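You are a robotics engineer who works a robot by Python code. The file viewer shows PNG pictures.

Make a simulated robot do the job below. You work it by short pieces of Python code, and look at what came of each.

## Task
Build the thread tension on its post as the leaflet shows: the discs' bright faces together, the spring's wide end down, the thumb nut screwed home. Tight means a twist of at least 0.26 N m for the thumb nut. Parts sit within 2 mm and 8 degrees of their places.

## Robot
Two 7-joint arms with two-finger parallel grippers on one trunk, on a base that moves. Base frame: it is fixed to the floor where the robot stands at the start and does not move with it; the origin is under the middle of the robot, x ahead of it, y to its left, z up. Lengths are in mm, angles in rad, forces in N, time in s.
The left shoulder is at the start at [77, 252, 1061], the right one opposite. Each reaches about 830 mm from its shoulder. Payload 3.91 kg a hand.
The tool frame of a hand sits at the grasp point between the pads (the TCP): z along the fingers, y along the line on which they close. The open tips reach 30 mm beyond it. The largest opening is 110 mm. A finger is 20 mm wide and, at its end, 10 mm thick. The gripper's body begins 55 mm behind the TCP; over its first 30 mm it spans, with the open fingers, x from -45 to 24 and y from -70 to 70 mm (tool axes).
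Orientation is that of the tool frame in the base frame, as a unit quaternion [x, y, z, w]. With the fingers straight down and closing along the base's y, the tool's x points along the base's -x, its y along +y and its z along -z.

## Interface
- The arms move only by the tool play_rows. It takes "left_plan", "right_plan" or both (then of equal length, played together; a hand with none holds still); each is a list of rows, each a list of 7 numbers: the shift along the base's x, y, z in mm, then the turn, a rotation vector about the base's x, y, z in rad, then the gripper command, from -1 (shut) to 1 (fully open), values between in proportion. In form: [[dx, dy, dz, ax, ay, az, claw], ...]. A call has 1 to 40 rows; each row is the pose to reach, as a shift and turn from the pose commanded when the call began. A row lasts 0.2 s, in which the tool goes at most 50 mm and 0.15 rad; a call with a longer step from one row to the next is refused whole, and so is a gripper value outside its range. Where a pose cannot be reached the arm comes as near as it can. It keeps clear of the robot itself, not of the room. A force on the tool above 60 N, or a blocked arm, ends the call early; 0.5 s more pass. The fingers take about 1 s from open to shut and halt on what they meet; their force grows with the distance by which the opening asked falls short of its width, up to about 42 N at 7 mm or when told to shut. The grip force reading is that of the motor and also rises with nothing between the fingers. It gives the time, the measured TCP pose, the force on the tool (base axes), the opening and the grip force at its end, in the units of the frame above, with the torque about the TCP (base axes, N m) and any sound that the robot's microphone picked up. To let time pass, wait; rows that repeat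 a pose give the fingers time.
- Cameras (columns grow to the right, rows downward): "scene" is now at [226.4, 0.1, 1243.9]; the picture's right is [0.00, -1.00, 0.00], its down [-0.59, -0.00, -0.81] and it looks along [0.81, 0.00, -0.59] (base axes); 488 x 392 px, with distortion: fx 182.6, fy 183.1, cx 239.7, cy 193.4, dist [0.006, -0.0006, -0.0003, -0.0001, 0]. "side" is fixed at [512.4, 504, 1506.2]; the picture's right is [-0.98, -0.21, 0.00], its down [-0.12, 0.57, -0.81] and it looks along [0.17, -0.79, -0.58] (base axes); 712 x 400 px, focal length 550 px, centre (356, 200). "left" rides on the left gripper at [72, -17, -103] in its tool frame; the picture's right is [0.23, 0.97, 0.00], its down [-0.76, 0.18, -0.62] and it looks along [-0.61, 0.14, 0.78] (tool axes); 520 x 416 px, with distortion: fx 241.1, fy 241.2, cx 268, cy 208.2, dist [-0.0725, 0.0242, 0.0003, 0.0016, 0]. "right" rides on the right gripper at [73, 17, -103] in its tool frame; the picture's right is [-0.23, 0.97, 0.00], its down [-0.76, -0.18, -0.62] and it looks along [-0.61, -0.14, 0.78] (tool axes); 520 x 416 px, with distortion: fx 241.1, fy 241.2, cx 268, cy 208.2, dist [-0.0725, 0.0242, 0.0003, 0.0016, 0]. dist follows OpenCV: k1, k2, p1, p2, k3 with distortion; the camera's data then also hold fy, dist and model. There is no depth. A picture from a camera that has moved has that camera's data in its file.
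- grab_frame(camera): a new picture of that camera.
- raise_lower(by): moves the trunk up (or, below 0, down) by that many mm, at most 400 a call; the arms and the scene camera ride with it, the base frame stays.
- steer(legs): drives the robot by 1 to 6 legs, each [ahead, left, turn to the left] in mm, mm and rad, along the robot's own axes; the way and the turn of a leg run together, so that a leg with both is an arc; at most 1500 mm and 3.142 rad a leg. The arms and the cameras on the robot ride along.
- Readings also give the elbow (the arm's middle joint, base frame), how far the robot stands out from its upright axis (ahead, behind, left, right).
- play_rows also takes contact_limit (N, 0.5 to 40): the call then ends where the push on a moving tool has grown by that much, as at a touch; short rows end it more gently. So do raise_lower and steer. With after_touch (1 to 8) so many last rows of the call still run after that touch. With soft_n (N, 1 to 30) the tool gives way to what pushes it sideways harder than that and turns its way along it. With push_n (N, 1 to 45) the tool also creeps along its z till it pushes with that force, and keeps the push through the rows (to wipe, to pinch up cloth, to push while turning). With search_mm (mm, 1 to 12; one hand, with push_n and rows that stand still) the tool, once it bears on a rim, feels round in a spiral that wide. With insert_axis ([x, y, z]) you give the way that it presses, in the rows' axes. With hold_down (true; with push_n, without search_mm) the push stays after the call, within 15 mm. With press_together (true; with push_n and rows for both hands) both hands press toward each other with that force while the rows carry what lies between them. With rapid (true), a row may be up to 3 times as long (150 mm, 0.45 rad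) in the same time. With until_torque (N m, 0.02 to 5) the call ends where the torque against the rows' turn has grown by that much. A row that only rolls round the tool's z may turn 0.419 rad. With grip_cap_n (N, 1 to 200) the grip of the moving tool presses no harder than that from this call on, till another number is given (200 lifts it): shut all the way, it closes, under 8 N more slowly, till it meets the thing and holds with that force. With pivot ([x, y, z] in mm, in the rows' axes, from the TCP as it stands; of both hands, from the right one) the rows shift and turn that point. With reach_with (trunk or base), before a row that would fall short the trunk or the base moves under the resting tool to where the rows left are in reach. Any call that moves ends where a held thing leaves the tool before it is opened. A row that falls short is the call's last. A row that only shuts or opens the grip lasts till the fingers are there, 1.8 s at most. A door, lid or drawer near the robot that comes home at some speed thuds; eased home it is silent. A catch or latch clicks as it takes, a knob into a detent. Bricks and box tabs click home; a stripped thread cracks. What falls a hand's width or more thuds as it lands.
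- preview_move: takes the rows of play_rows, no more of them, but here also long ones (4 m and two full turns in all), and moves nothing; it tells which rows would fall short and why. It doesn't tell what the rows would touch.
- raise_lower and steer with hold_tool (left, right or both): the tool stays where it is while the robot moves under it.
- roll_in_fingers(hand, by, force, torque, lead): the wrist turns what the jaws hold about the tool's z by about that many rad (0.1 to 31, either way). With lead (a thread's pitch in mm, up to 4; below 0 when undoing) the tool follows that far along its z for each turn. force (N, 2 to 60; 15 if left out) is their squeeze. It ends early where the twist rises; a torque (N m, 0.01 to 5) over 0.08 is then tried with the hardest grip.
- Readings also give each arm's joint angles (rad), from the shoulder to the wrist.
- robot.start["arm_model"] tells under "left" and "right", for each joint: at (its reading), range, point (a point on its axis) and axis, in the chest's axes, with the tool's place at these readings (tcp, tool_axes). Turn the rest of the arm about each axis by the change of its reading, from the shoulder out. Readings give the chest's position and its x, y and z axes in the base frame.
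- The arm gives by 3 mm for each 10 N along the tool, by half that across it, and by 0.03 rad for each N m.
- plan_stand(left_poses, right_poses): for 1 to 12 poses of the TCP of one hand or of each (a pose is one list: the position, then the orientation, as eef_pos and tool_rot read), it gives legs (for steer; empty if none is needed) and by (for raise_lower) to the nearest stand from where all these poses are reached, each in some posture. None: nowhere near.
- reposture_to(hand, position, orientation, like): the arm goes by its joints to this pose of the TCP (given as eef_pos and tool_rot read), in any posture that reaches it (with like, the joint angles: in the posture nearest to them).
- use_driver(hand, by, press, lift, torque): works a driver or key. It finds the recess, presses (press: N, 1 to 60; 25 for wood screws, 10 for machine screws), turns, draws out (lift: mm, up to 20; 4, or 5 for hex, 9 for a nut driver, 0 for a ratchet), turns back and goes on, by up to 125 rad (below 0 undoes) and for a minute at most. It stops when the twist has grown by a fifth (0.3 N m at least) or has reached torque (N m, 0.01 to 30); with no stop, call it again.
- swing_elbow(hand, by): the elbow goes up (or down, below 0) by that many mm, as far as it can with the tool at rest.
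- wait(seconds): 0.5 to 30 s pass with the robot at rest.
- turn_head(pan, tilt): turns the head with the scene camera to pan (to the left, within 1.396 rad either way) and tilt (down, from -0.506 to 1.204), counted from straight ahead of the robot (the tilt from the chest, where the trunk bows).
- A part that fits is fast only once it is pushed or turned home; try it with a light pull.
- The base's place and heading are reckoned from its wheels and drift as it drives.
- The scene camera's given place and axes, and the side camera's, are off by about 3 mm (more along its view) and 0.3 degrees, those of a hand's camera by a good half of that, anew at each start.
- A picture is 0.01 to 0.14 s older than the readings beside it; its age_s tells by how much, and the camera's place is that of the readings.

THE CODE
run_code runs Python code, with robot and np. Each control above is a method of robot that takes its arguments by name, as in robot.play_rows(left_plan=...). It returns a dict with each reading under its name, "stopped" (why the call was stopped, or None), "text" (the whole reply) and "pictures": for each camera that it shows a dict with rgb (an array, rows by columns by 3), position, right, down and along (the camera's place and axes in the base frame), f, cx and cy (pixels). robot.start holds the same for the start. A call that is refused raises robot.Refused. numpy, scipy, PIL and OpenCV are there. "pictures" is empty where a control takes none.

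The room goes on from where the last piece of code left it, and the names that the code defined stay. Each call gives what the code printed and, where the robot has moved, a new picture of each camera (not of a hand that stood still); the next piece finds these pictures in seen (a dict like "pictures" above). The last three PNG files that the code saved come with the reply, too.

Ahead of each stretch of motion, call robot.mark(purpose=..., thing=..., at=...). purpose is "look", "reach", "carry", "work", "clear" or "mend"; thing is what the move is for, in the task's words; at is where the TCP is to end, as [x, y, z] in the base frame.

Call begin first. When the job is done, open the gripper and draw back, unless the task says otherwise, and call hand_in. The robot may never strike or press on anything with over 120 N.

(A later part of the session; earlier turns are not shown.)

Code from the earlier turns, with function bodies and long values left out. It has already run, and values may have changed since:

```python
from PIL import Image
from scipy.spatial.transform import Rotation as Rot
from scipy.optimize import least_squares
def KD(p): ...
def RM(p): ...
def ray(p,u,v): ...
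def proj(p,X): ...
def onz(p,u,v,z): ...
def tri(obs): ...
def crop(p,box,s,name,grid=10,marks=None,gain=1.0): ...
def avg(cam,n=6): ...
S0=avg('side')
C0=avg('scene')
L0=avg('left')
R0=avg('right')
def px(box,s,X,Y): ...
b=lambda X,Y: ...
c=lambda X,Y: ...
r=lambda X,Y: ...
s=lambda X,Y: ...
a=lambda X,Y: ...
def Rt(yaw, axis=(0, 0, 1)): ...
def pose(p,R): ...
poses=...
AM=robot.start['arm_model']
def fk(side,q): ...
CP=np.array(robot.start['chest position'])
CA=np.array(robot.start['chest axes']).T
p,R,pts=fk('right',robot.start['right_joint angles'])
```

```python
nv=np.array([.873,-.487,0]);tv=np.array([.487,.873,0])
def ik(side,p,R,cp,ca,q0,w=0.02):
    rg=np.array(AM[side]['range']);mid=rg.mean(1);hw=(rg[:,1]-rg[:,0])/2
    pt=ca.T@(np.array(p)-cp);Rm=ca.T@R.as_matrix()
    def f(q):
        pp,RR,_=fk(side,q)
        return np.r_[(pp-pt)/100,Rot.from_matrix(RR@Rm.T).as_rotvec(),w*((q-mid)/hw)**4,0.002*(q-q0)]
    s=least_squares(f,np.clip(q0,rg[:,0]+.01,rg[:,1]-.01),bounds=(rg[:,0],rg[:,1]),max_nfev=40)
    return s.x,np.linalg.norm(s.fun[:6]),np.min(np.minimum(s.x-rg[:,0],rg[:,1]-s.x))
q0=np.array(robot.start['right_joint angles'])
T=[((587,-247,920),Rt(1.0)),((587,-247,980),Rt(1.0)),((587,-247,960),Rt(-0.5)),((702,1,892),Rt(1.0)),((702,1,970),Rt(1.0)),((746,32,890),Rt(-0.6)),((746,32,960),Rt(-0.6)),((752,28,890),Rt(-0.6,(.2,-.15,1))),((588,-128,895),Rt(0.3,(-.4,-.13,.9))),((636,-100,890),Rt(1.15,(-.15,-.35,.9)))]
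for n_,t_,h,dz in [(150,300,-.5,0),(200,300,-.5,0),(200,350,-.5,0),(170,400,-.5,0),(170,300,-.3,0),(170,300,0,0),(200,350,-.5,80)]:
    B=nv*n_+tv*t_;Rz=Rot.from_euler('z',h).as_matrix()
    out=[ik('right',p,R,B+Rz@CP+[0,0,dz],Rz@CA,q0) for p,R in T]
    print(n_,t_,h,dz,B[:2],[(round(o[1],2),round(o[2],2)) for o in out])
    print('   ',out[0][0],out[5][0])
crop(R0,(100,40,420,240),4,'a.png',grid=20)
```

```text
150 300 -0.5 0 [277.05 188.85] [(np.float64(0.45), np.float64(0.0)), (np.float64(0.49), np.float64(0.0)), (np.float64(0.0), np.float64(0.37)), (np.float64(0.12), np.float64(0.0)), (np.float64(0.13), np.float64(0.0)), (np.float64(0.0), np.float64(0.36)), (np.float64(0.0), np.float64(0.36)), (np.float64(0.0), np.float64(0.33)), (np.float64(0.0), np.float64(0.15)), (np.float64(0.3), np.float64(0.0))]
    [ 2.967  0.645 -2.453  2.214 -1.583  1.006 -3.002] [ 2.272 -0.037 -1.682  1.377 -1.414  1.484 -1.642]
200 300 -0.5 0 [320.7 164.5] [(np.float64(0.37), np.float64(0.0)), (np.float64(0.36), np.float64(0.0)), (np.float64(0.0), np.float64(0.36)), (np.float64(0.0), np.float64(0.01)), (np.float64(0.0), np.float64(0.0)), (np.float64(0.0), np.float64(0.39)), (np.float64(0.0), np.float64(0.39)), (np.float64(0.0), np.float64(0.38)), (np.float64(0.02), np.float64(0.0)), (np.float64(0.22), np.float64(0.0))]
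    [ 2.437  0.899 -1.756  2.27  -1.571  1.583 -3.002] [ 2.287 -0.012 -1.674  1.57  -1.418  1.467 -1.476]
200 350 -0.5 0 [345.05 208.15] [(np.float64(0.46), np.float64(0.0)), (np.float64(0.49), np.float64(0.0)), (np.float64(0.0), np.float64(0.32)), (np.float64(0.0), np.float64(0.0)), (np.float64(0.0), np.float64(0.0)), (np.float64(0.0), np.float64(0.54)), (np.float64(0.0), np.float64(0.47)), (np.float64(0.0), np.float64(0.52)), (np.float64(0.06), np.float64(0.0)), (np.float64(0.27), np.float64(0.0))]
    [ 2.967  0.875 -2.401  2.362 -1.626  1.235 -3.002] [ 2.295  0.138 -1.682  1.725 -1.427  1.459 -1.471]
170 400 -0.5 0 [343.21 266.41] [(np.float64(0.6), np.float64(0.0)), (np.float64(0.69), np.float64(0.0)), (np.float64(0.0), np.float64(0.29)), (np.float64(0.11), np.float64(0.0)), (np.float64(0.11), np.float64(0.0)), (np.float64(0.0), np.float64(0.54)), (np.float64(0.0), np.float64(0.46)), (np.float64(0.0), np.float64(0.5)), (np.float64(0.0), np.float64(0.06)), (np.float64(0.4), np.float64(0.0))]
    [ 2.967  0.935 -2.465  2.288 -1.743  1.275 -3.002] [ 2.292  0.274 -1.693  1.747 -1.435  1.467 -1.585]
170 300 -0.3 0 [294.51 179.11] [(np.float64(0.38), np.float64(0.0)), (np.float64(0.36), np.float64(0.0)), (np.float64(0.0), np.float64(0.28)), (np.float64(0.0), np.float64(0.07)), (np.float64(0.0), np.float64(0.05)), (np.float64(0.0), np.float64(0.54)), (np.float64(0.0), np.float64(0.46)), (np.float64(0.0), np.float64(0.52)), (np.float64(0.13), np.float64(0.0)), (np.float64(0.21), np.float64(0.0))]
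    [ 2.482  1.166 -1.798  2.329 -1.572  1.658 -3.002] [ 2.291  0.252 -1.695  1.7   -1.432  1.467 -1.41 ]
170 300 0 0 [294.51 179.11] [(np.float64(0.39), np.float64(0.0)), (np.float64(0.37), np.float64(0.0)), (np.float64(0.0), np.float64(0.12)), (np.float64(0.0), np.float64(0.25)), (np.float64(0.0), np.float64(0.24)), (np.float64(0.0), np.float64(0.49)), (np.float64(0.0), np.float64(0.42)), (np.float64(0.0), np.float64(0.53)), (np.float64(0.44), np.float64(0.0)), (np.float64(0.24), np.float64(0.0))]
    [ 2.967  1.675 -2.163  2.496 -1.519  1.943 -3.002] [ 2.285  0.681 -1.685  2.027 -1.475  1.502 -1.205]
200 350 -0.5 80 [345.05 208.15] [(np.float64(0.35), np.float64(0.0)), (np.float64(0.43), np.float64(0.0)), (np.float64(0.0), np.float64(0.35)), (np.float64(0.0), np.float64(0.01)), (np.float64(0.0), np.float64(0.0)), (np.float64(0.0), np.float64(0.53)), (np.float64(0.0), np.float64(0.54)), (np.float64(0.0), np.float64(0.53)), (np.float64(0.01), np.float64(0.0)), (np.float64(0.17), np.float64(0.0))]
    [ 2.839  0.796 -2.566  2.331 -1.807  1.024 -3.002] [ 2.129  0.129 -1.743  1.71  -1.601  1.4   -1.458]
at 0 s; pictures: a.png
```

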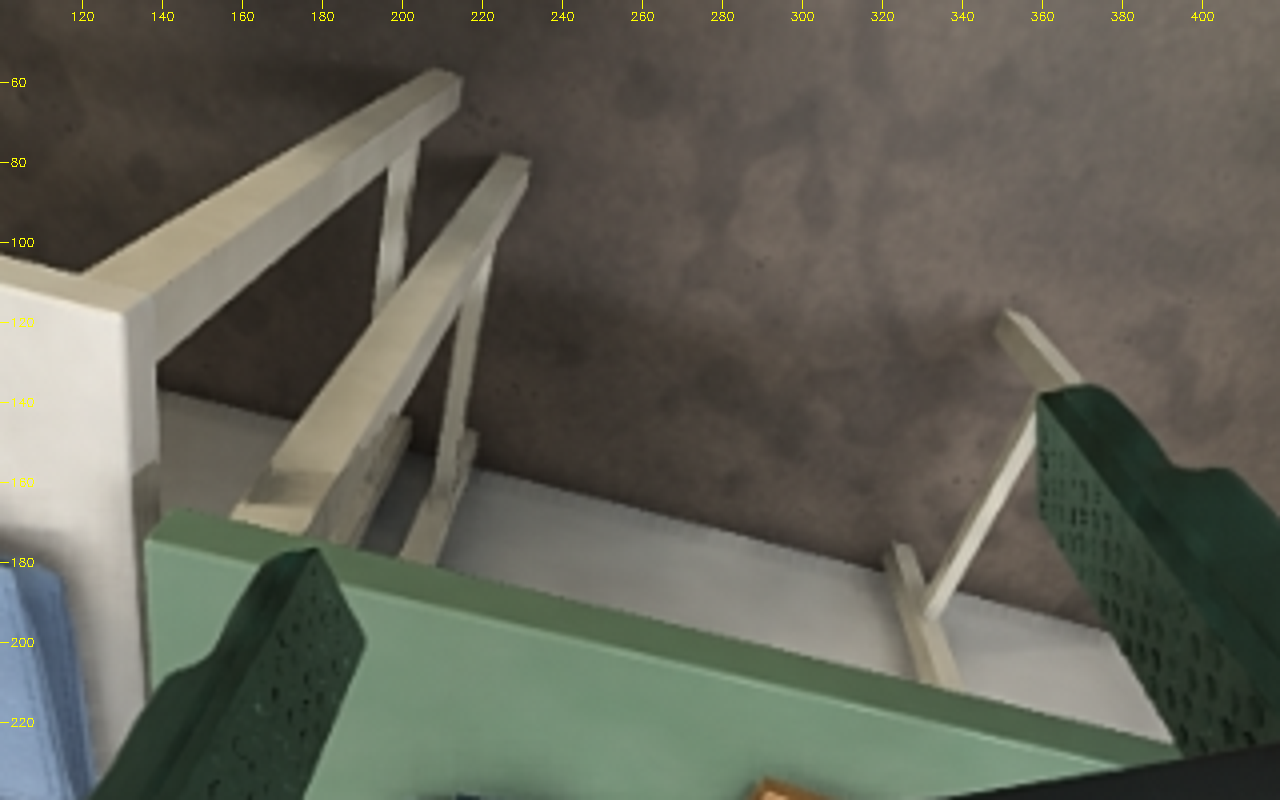

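```python
T=[((587,-247,920),Rt(-2.1)),((587,-247,980),Rt(-2.1)),((587,-247,960),Rt(-0.5)),((702,1,892),Rt(-2.1)),((702,1,970),Rt(-2.1)),((746,32,890),Rt(-0.6)),((746,32,960),Rt(-0.6)),((752,28,890),Rt(-0.6,(.3,-.2,1))),((588,-128,895),Rt(-2.8,(-.4,-.13,.9))),((636,-100,890),Rt(-2.0,(-.15,-.35,.9))),((590,-240,950),Rt(-2.0,(.15,.35,.9)))]
for side,n_,t_,h,dz in [('right',170,300,-.5,0),('right',170,350,-.5,0),('left',170,0,-.5,0),('left',170,60,-.5,0),('left',170,0,-.3,0),('left',170,0,-.5,80)]:
    q0=np.array(robot.start[side+'_joint angles'])
    B=nv*n_+tv*t_;Rz=Rot.from_euler('z',h).as_matrix()
    out=[ik(side,p,R,B+Rz@CP+[0,0,dz],Rz@CA,q0) for p,R in T]
    print(side,n_,t_,h,dz,B[:2],np.array([o[1] for o in out]).round(2),np.array([o[2] for o in out]).round(2))
    print('   ',out[0][0],out[5][0])
r=lambda X,Y:(R0,*px((100,40),4,X,Y))
for q,z in [((445,75),0),((515,160),0),((1012,315),0),((128,315),850),((148,540),850)]:
    X=onz(*r(*q),z);print(X,X@nv,X@tv)
```

```text
right 170 300 -0.5 0 [294.51 179.11] [0. 0. 0. 0. 0. 0. 0. 0. 0. 0. 0.] [0.43 0.34 0.36 0.53 0.46 0.38 0.37 0.32 0.09 0.44 0.25]
    [ 2.335  0.912 -1.657  2.034 -1.43   1.581 -0.424] [ 2.279 -0.024 -1.679  1.459 -1.415  1.476 -1.574]
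right 170 350 -0.5 0 [318.86 222.76] [0. 0. 0. 0. 0. 0. 0. 0. 0. 0. 0.] [0.4  0.3  0.33 0.54 0.46 0.53 0.47 0.46 0.06 0.4  0.22]
    [ 2.323  1.041 -1.641  2.032 -1.446  1.61  -0.551] [ 2.289  0.126 -1.689  1.617 -1.422  1.466 -1.568]
left 170 0 -0.5 0 [148.41 -82.79] [0.26 0.27 0.   0.62 0.74 0.   0.   0.   0.41 0.24 0.22] [0.   0.   0.45 0.   0.   0.4  0.27 0.23 0.   0.   0.  ]
    [ 2.258  0.428 -1.56   1.951 -1.57   1.612 -3.002] [ 2.2    1.242 -1.588  1.923 -1.536  1.605 -2.56 ]
left 170 60 -0.5 0 [177.63 -30.41] [0.22 0.23 0.   0.49 0.6  0.   0.   0.   0.4  0.15 0.15] [0.   0.   0.46 0.   0.   0.42 0.3  0.27 0.   0.   0.  ]
    [ 2.231  0.263 -1.53   1.818 -1.57   1.62  -3.002] [ 2.232  1.128 -1.627  1.987 -1.52   1.582 -2.383]
left 170 0 -0.3 0 [148.41 -82.79] [0.38 0.41 0.   0.6  0.75 0.   0.   0.   0.47 0.36 0.32] [0.   0.   0.46 0.   0.   0.39 0.35 0.25 0.   0.   0.  ]
    [ 2.399  0.177 -1.712  1.825 -1.571  1.41  -3.002] [ 2.249  0.892 -1.667  1.726 -1.502  1.552 -2.612]
left 170 0 -0.5 80 [148.41 -82.79] [0.22 0.26 0.   0.52 0.62 0.   0.   0.   0.24 0.18 0.18] [0.   0.   0.54 0.   0.   0.44 0.42 0.33 0.   0.   0.  ]
    [ 2.489  0.338 -2.067  1.984 -1.572  1.117 -3.002] [ 2.004  1.231 -1.595  1.907 -1.662  1.445 -2.559]
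[ 337.221 -357.625    0.   ] 468.55737804150135 -147.98034202201217
[ 432.642 -312.48     0.   ] 529.8743766338423 -62.098034673482076
[726.083 209.51    0.   ] 531.8393346241775 536.5052253447992
[ 327.969 -286.209  850.   ] 425.7003159849313 -90.13965698571661
[ 402.542 -324.749  850.   ] 509.5715774899154 -87.46775564944726
at 0 s; pictures: none, as the robot has not moved
```

```python
B=nv*160+tv*330;th=-0.51
V=np.array([[np.sin(th)/th,-(1-np.cos(th))/th],[(1-np.cos(th))/th,np.sin(th)/th]])
al=np.linalg.solve(V,B[:2]);print(al)
end=B+Rot.from_euler('z',th).apply(robot.start['right_eef_pos'])
robot.mark(purpose='reach',thing='thread tension parts on the table',at=[float(x) for x in end])
res=robot.steer(legs=[[float(al[0]),float(al[1]),th]])
print(res['text'])
```

```text
[240.257 282.194]
t: 2.9
left_eef_pos: [765.3, 131.4, 1098.0]
left_tool_rot: [0.242, 0.97, -0.001, 0.0]
left_wrist_force: [0.9, 0.5, 0.4]
left_wrist_torque: [0.01, 0.0, 0.0]
left_opening: 110.1
left_finger_force: 0.2
left_joint angles: [2.398, 0.572, -1.185, 1.819, -1.194, 2.011, -1.765]
left_elbow: [816.6, 401.6, 1146.3]
right_eef_pos: [562.6, -54.6, 1045.4]
right_tool_rot: [0.243, 0.97, -0.001, -0.001]
right_wrist_force: [-0.2, -0.7, -0.2]
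right_wrist_torque: [0.02, 0.03, 0.01]
right_opening: 110.0
right_finger_force: 0.0
right_joint angles: [2.194, 0.489, -1.011, 2.18, -1.164, 2.011, -1.346]
right_elbow: [462.4, -312.2, 1095.2]
trunk travel left (down, up): [-323.0, 191.0]
robot x, y, heading: [307.5, 207.6, -0.485]
stands out: [485.0, 311.0, 483.0, 459.0]
chest position: [362.0, 180.7, 1070.7]
chest axes: [[0.745, -0.3977, -0.5356], [0.4705, 0.8824, -0.0007], [0.4729, -0.2515, 0.8445]]
head pan, tilt: [0.002, 0.635]
at 3 s; pictures: scene, right, left, side
```

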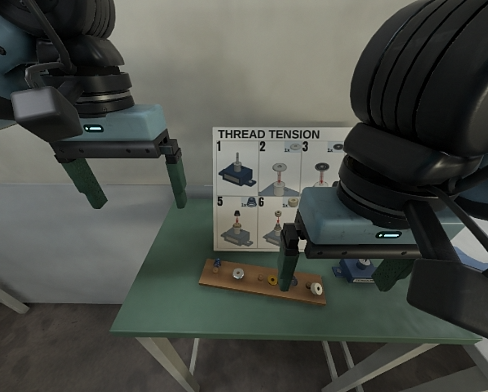

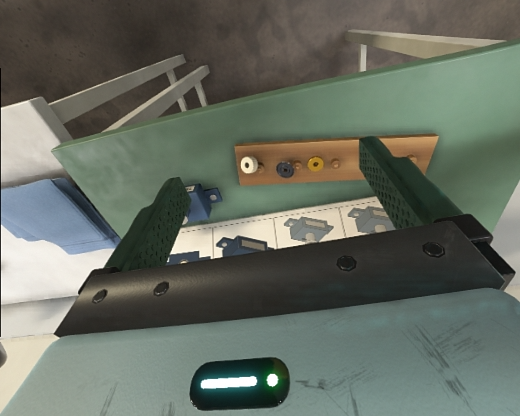

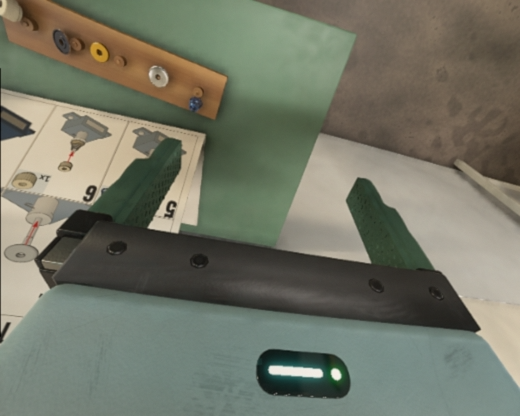

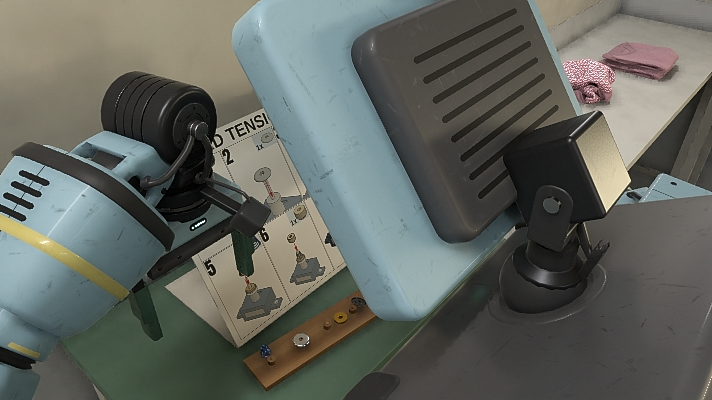

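```python
st1=res
C1=avg('scene');L1=avg('left');R1=avg('right')
crop(R1,(225,125,365,200),10,'a.png')
crop(L1,(0,0,240,130),6,'b.png')
crop(C1,(190,245,390,315),7,'c.png',gain=1.3)
```

```text
at 3 s; pictures: a.png, b.png, c.png
```

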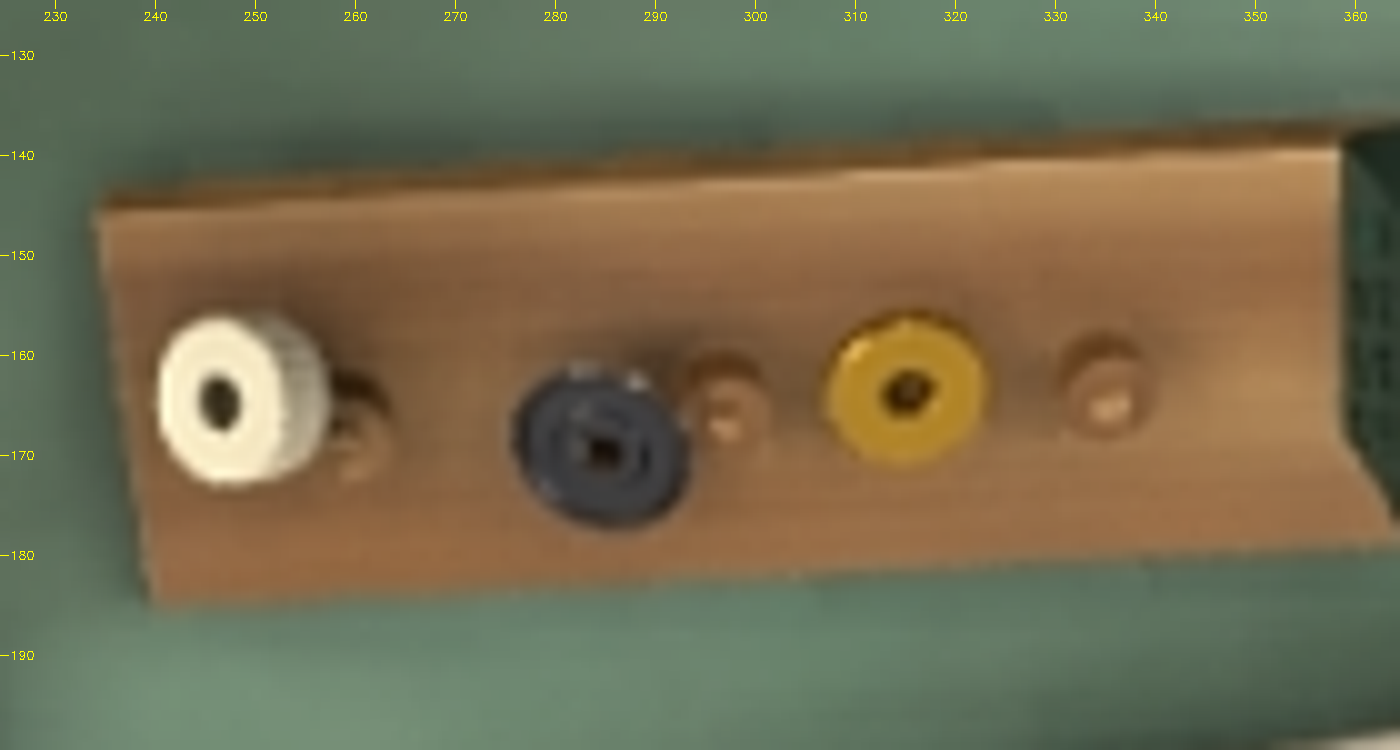

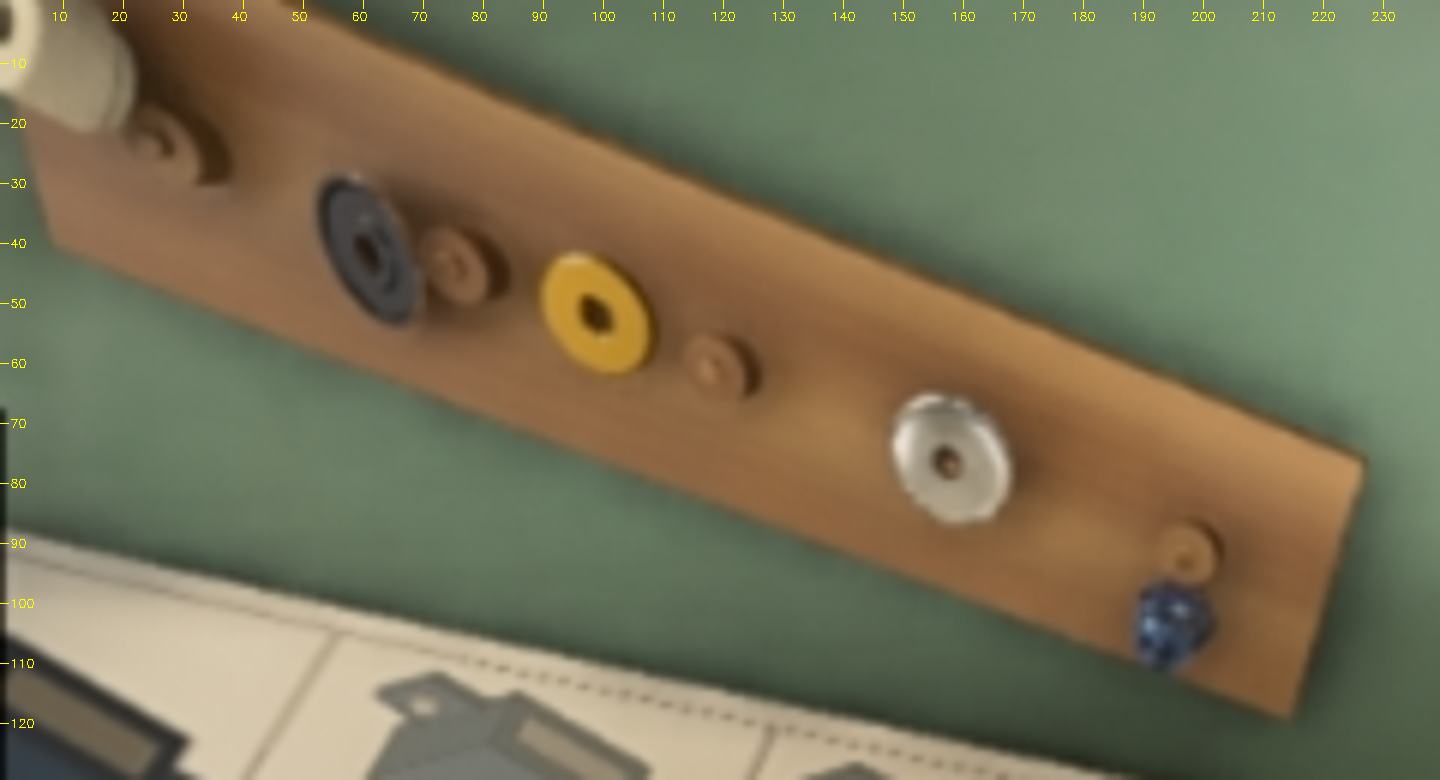

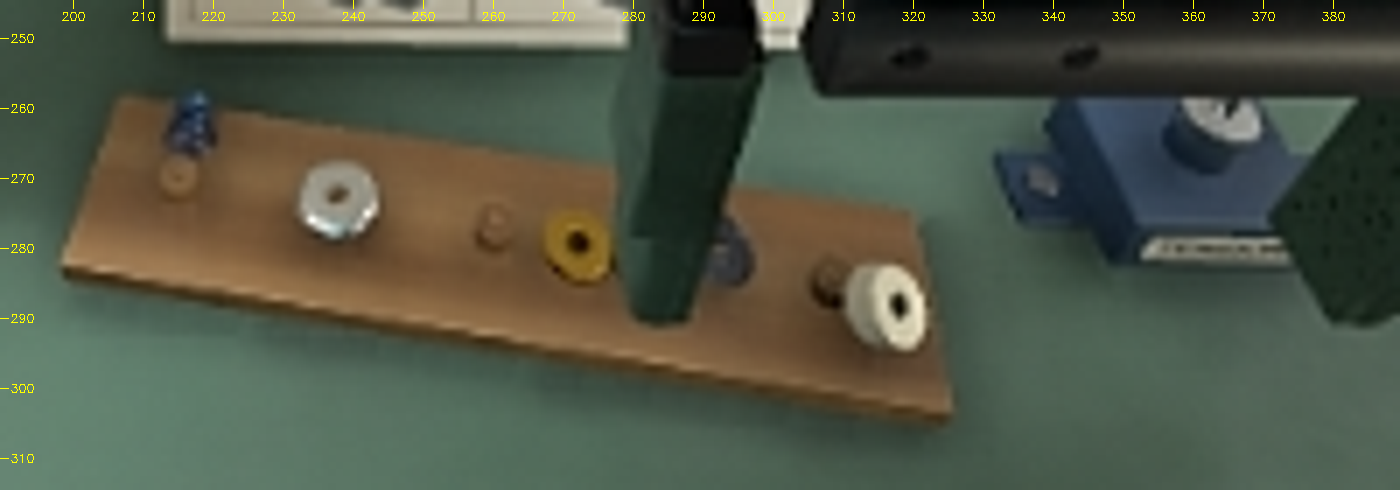

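```python
a=lambda X,Y:(R1,*px((225,125),10,X,Y))
b=lambda X,Y:(L1,*px((0,0),6,X,Y))
c=lambda X,Y:(C1,*px((190,245),7,X,Y))
print('disc1',tri([b(948,462),c(338,193)]))
print('washer',tri([a(908,393),b(596,314),c(579,243)]))
print('disc2',tri([a(603,451),b(367,252)]))
print('nut',tri([a(220,402),c(900,306)]))
print('spring',tri([b(1172,625),c(191,125)]))
print('peg spring',tri([b(1186,555),c(179,175)]))
print('peg washer',tri([a(1109,405),b(708,371),c(494,223)]))
print('peg disc2',tri([a(727,425),b(449,266)]))
print('NL',tri([b(1365,462),c(61,265)]))
print('NR',tri([a(97,213),c(954,410)]))
print('FR',tri([a(150,610),b(52,243),c(916,211)]))
print('FL',tri([b(1291,719),c(119,95)]))
print('screw',onz(*c(1043,180),855),'boss',onz(*c(1224,113),893))
for k,p in (('right',R1),('left',L1)):
    Rr=Rot.from_quat(st1[k+'_tool_rot']);print(Rr.inv().apply(p['position']-st1[k+'_eef_pos']),Rr.inv().as_matrix()@RM(p))
for k,p in (('right',R0),('left',L0)):
    Rr=Rot.from_quat(robot.start[k+'_tool_rot']);print(Rr.inv().apply(p['position']-robot.start[k+'_eef_pos']),Rr.inv().as_matrix()@RM(p))
print(st1['right_tool_rot'],st1['right_eef_pos'])
```

```text
disc1 (array([708.199,   0.761, 862.666]), [0.8, 0.8])
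washer (array([662.593, -59.291, 858.015]), [2.0, 0.2, 2.1])
disc2 (array([641.716, -94.899, 862.879]), [0.7, 0.7])
nut (array([ 598.537, -125.07 ,  870.468]), [1.7, 1.7])
spring (array([752.954,  32.711, 861.762]), [0.7, 0.7])
peg spring (array([740.136,  41.846, 858.975]), [1.4, 1.4])
peg washer (array([678.317, -38.52 , 863.936]), [2.2, 0.8, 3.0])
peg disc2 (array([648.467, -79.227, 864.919]), [0.8, 0.8])
NL (array([734.499,  84.718, 849.641]), [0.9, 0.9])
NR (array([ 573.906, -125.342,  854.159]), [1.1, 1.1])
FR (array([ 622.242, -164.159,  852.088]), [2.2, 0.6, 1.7])
FL (array([782.877,  48.054, 850.892]), [1.3, 1.3])
screw [ 608.09  -205.867  855.   ] boss [ 587.383 -243.823  893.   ]
[  73.604   15.815 -105.132] [[-0.225 -0.762 -0.608]
 [ 0.974 -0.177 -0.139]
 [-0.002 -0.623  0.782]]
[  72.859  -16.455 -104.204] [[ 0.227 -0.763 -0.605]
 [ 0.974  0.176  0.142]
 [-0.002 -0.622  0.783]]
[  72.5   16.2 -103.4] [[-0.227 -0.761 -0.608]
 [ 0.974 -0.177 -0.142]
 [ 0.    -0.624  0.781]]
[  72.8  -17.4 -105.1] [[ 0.227 -0.762 -0.606]
 [ 0.974  0.179  0.141]
 [ 0.001 -0.622  0.783]]
[0.243, 0.97, -0.001, -0.001] [562.6, -54.6, 1045.4]
at 3 s; pictures: none, as the robot has not moved
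```

```python
from scipy.spatial.transform import Slerp
from scipy.ndimage import gaussian_filter1d
cmd=dict(p=np.array(st1['right_eef_pos'],float),R=Rt(-0.490),o=110.)
LOG=[]
def path(wps,v=32,w=0.11,blend=0.12,nmin=3,osp=(0,1)):
    # wps: list of (p,R,opening); smooth rows from cmd
    Ps=[cmd['p']]+[np.array(x[0],float) for x in wps];Rs=[cmd['R']]+[x[1] for x in wps];Os=[cmd['o']]+[x[2] for x in wps]
    d=[max(np.linalg.norm(Ps[i+1]-Ps[i])/v,(Rs[i+1]*Rs[i].inv()).magnitude()/w,1e-3) for i in range(len(wps))]
    s=np.r_[0,np.cumsum(d)];N=max(nmin,int(np.ceil(s[-1]*1.3)));s/=s[-1]
    u=np.linspace(0,1,401)
    X=np.c_[np.array([np.interp(u,s,np.array(Ps)[:,k]) for k in range(3)]).T-cmd['p'],(Slerp(s,Rot.concatenate(Rs))(u)*cmd['R'].inv()).as_rotvec(),np.interp(u,s,Os)]
    if len(wps)>1:
        E=np.r_[2*X[0]-X[:0:-1],X,2*X[-1]-X[-2::-1]];X=gaussian_filter1d(E,blend*200,axis=0)[400:801]
    t=np.arange(1,N+1)/N;e=t-0.6*np.sin(2*np.pi*t)/(2*np.pi)
    rows=np.array([np.interp(e,u,X[:,k]) for k in range(7)]).T
    rows[:,6]=np.clip(rows[:,6]/55-1,-1,1)
    return rows.tolist()
def show(r):
    Rm=Rot.from_quat(r['right_tool_rot'])
    print('t',r['t'],'stopped',r['stopped'],'pos',r['right_eef_pos'],'cmd',cmd['p'],'drot',(Rm*cmd['R'].inv()).as_rotvec(),'F',r['right_wrist_force'],'T',r['right_wrist_torque'],'open',r['right_opening'],'grip',r['right_finger_force'])
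    for l in r['text'].split('\n'):
        if not l.startswith(('left_','right_','t:','trunk','robot x','stands','chest','head')): print('  >',l)
def go(wps,kw={},left=None,**k):
    rows=path(wps,**k);a=dict(right_plan=rows,**kw)
    if left is not None:
        N=len(rows);t=np.arange(1,N+1)/N;e=np.sin(np.clip(t*1.3,0,1)*np.pi/2)**2
        a['left_plan']=[[*(np.array(left)*x).tolist(),0,0,0,1] for x in e]
    r=robot.play_rows(**a)
    if r['stopped']: cmd.update(p=np.array(r['right_eef_pos'],float),R=Rot.from_quat(r['right_tool_rot']),o=wps[-1][2])
    else: cmd.update(p=np.array(wps[-1][0],float),R=wps[-1][1],o=wps[-1][2])
    show(r);LOG.append((dict(cmd),r));return r
def prev(wps,**k): print(robot.preview_move(right_plan=path(wps,**k))['text'])
VW={}
def snap(name,n=6):
    p=avg('right',n);r=LOG[-1][1];p['tcp']=np.array(r['right_eef_pos']);p['Rt']=Rot.from_quat(r['right_tool_rot']);p['cmd']=dict(cmd);p['open']=r['right_opening'];p['q']=r['right_joint angles'];VW[name]=p;return p
R1.update(tcp=np.array(st1['right_eef_pos']),Rt=Rot.from_quat(st1['right_tool_rot']),cmd=dict(cmd),open=110,q=st1['right_joint angles']);VW['1']=R1
W=[((707,0,935),Rt(-2.0),44)]
prev(W)
robot.mark(purpose='reach',thing='bright-faced disc',at=[707,0,935])
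r=go(W,left=tv*140-nv*50)
V2=snap('2')
crop(V2,(130,0,400,260),5,'a.png')
```

```text
every row is in reach
t 6.7 stopped None pos [704.5, -0.2, 935.9] cmd [707.   0. 935.] drot [ 0.    -0.004 -0.003] F [-0.3, -0.5, -0.3] T [0.03, -0.02, 0.02] open 44.1 grip 0.0
  > left joints allow a turn about the tool's z of: [0.873, -5.061]
  > right joints allow a turn about the tool's z of: [3.491, -2.793]
at 7 s; pictures: scene, right, left, side, a.png
```

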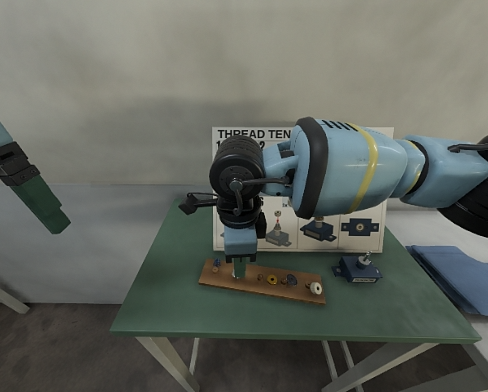

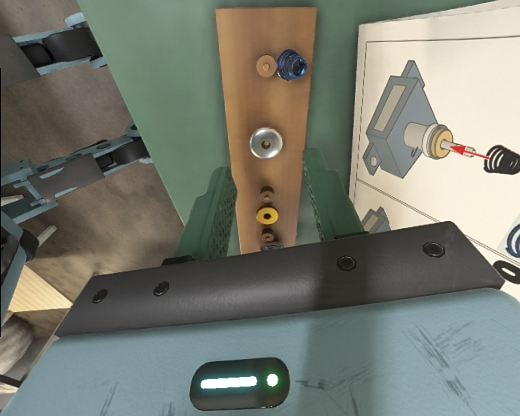

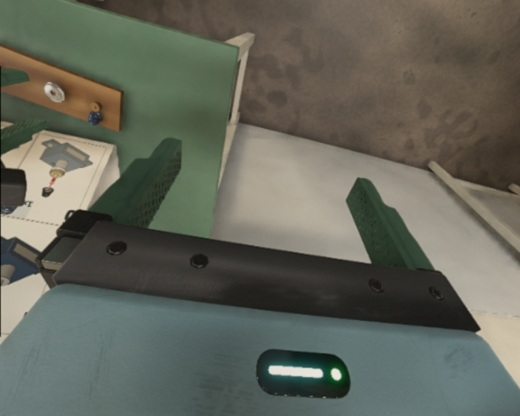

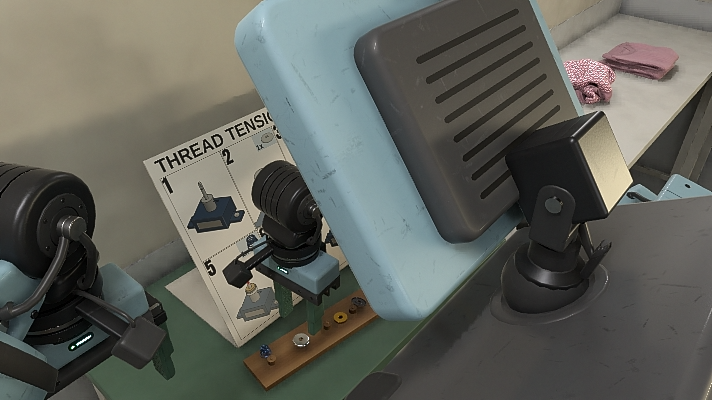

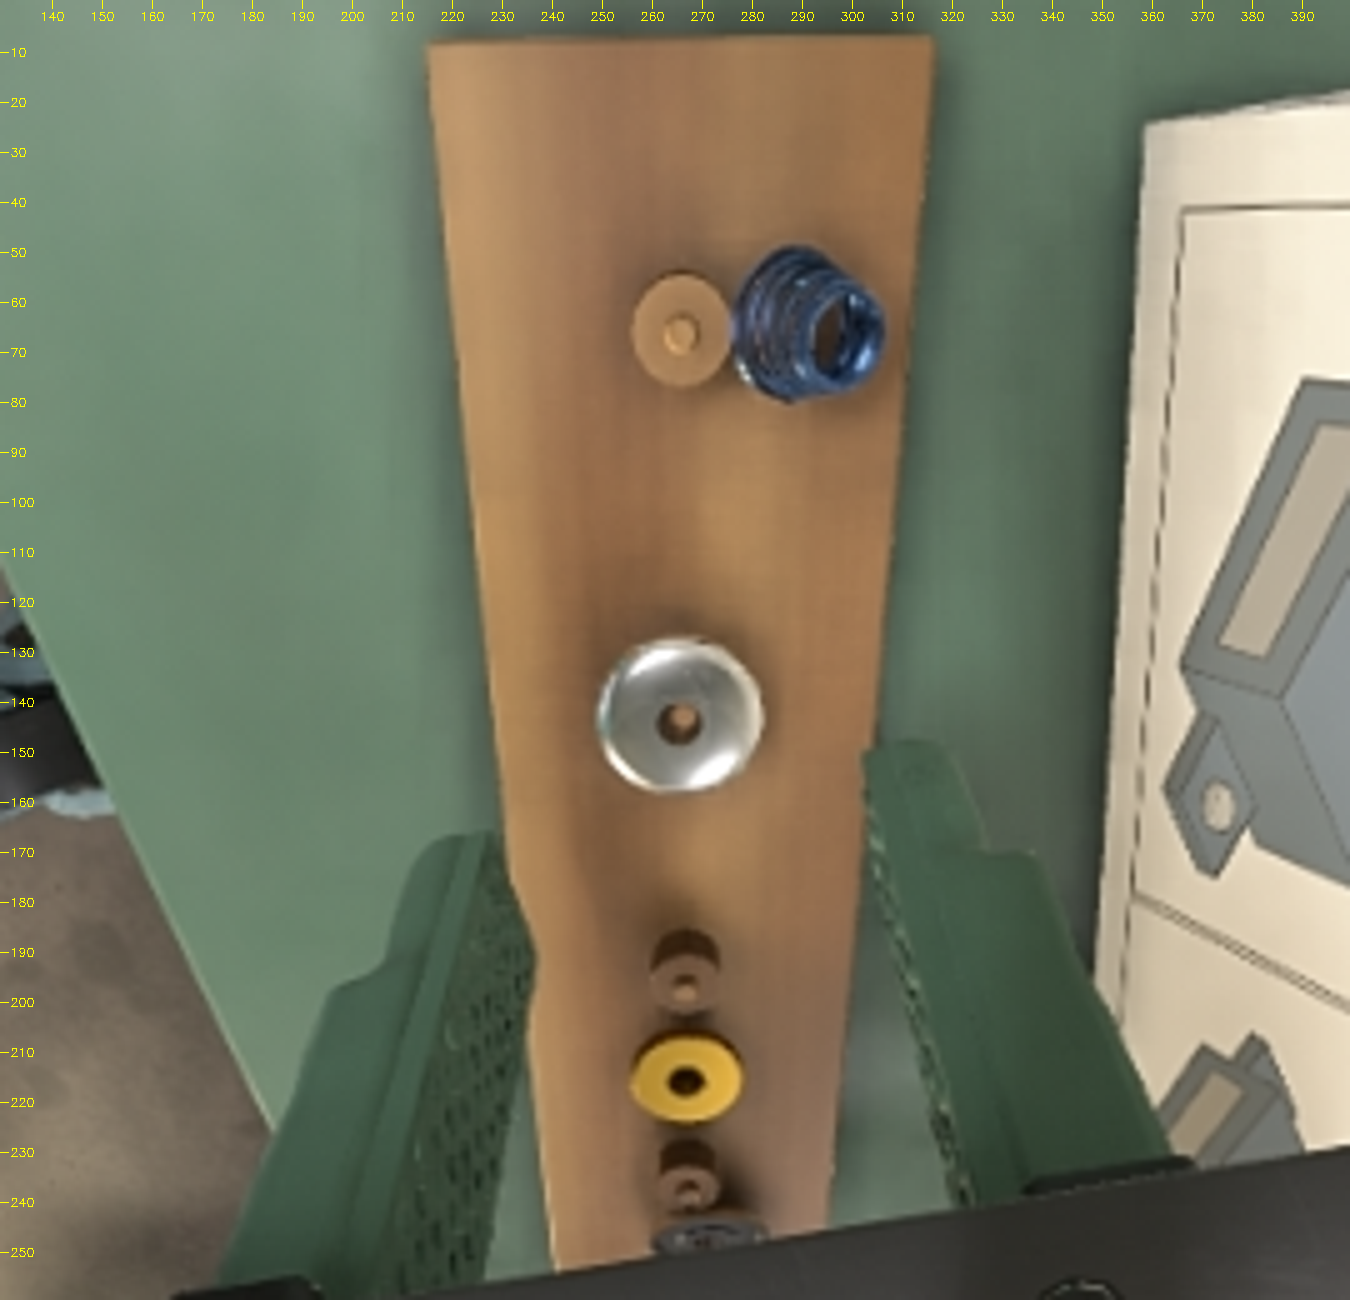

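```python
C2=avg('scene');L2=avg('left');S2=avg('side')
def tile(ims,name,cols=2):
    h=max(i.shape[0] for i in ims);w=max(i.shape[1] for i in ims);rows=(len(ims)+cols-1)//cols
    o=np.zeros((rows*h,cols*w,3),np.uint8)
    for k,i in enumerate(ims): o[k//cols*h:k//cols*h+i.shape[0],k%cols*w:k%cols*w+i.shape[1]]=i
    Image.fromarray(o).save(name)
CAMR=np.array([[-0.2272,-0.761,-0.6077],[0.9739,-0.1775,-0.1417],[0,-0.624,0.7815]]);CAMR=Rot.from_matrix(CAMR).as_matrix();CAMP=np.array([73,17,-103.])
def mk(p,pos,R):
    q=dict(p);q.update(position=np.array(pos),right=R[:,0],down=R[:,1],along=R[:,2]);return q
TC=mk(V2,CAMP,CAMR)
def tips(o): return [proj(TC,[[-10,s*o/2,30],[10,s*o/2,30]]) for s in (-1,1)]
tile([crop(R0,(150,165,210,225),11,None,gain=1.6,marks=tips(110)),crop(R0,(340,125,400,185),11,None,gain=1.6,marks=tips(110)),crop(R1,(150,165,210,225),11,None,gain=1.6),crop(R1,(340,125,400,185),11,None,gain=1.6)],'a.png')
tile([crop(V2,(200,150,260,210),11,None,gain=1.3,marks=tips(44.1)),crop(V2,(280,135,340,195),11,None,gain=1.3,marks=tips(44.1)),crop(V2,(240,118,290,168),13,None),crop(V2,(252,40,312,90),11,None)],'b.png')
crop(C2,(260,240,390,310),10,'c.png',gain=1.3)
```

```text
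at 7 s; pictures: a.png, b.png, c.png
```

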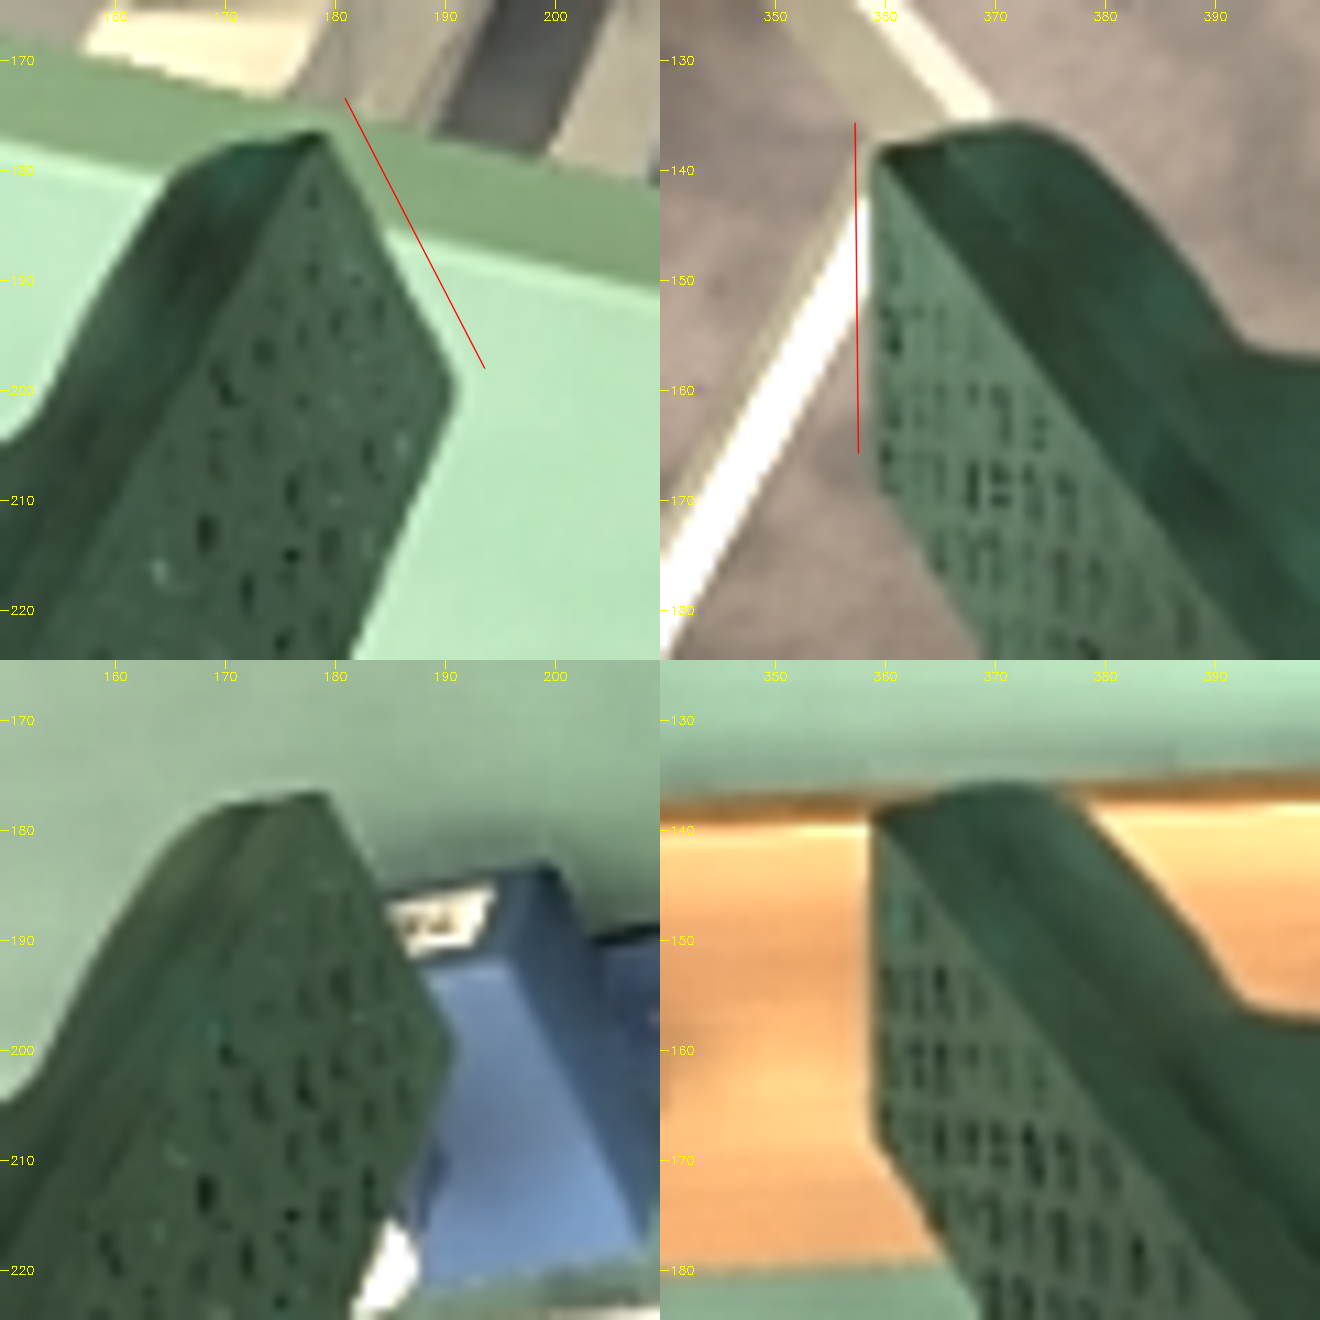

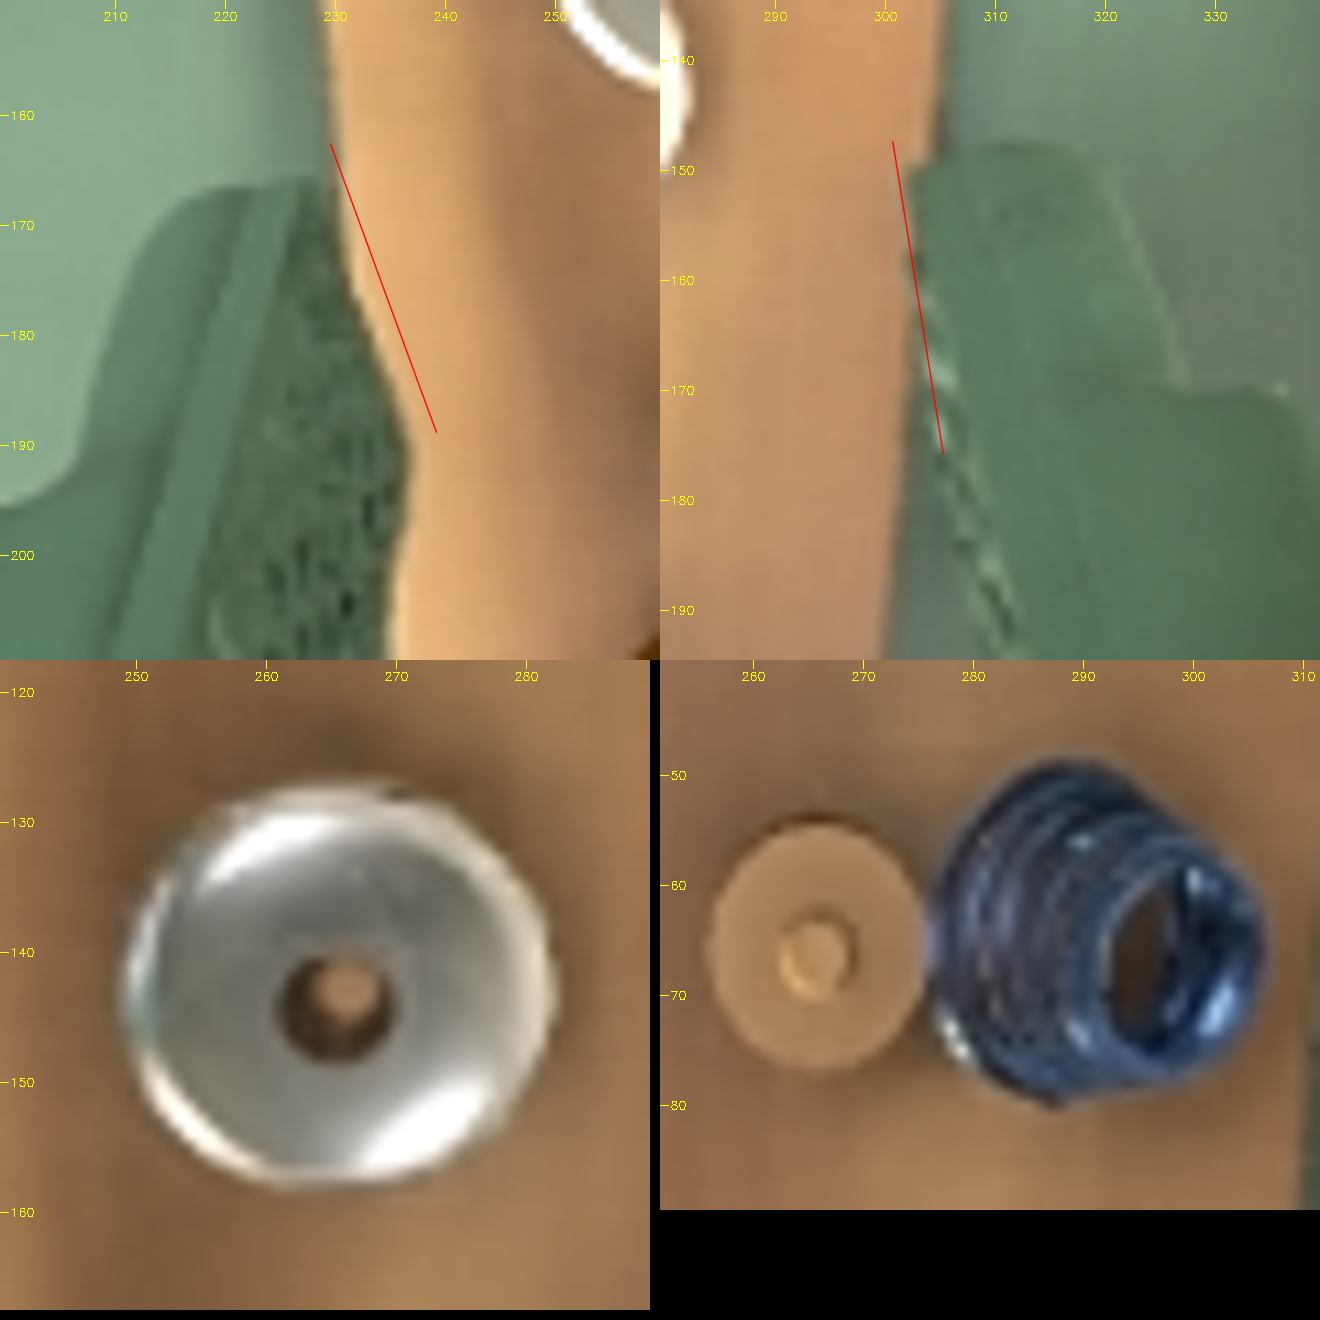

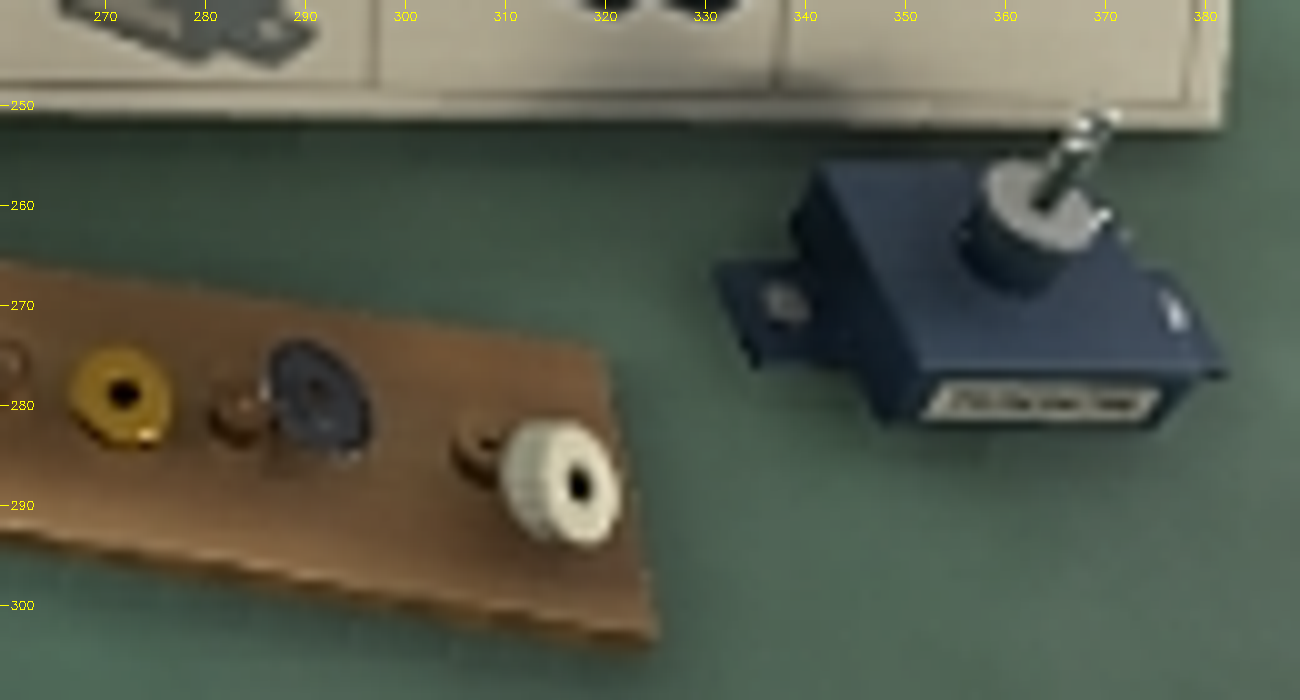

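```python
FO=[(110,-1,1,px((150,165),11,326,130)),(110,-1,-1,px((150,165),11,460,388)),(110,1,1,px((340,125),11,873-660,147)),(110,1,-1,px((340,125),11,874-660,482)),
    (44.1,-1,1,px((200,150),11,316,175)),(44.1,-1,-1,px((200,150),11,417,452)),(44.1,1,1,px((280,135),11,902-660,166))]
def ff(x):
    return np.concatenate([proj(TC,[x[0]+e*x[4],x[1]+s*(o/2+x[3]),30+x[2]])-uv for o,s,e,uv in FO])
s=least_squares(ff,[0,0,0,0,10]);print(s.x,s.fun)
J=s.jac;print(np.sqrt(np.diag(np.linalg.inv(J.T@J)))*.25)
a=lambda X,Y:(R1,*px((225,125),10,X,Y))
v=lambda X,Y:(V2,*px((130,0),5,X,Y))
print(V2['position'],V2['Rt'].inv().apply(V2['position']-V2['tcp']))
print('washer',tri([a(908,393),v(686,1081)]))
print('peg washer',tri([a(1109,405),v(686,993)]))
print('peg disc2',tri([a(727,425),v(690,1196)]))
print('NL',tri([b(1365,462),v(426,44)]),'FL',tri([b(1291,719),v(935,35)]))
print('disc1',tri([b(948,462),v(679,722)]))
for z in (862,865,868): print(onz(*v(679,722),z),np.linalg.norm(onz(*v(596,716),z-2)-onz(*v(764,716),z-2)),np.linalg.norm(onz(*v(656,722),z)-onz(*v(702,722),z)))
crop(R1,(170,110,450,270),5,'a.png')
```

```text
[-0.219 -0.299 -2.398  0.486  9.73 ] [-0.163 -0.082  0.277  0.429 -0.095  0.119 -0.014 -0.908 -0.181 -0.04   0.231  0.411 -0.005  0.118]
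[0.276 0.079 0.486 0.164 0.076]
[ 750.2   58.4 1038.7] [  72.585   17.363 -102.568]
washer (array([659.925, -57.961, 865.952]), [0.8, 0.8])
peg washer (array([675.266, -38.108, 872.084]), [0.6, 0.6])
peg disc2 (array([645.256, -77.653, 871.84 ]), [0.5, 0.5])
NL (array([731.978,  84.462, 859.109]), [2.1, 2.1]) FL (array([780.213,  47.705, 856.214]), [1.9, 1.9])
disc1 (array([707.274,   6.078, 879.9  ]), [1.5, 1.5])
[701.77   -1.502 862.   ] 26.305212540743582 7.142446276026828
[702.592  -0.485 865.   ] 25.863602928979613 7.021182332461021
[703.414   0.532 868.   ] 25.42199331721565 6.89991838889513
at 7 s; pictures: a.png
```

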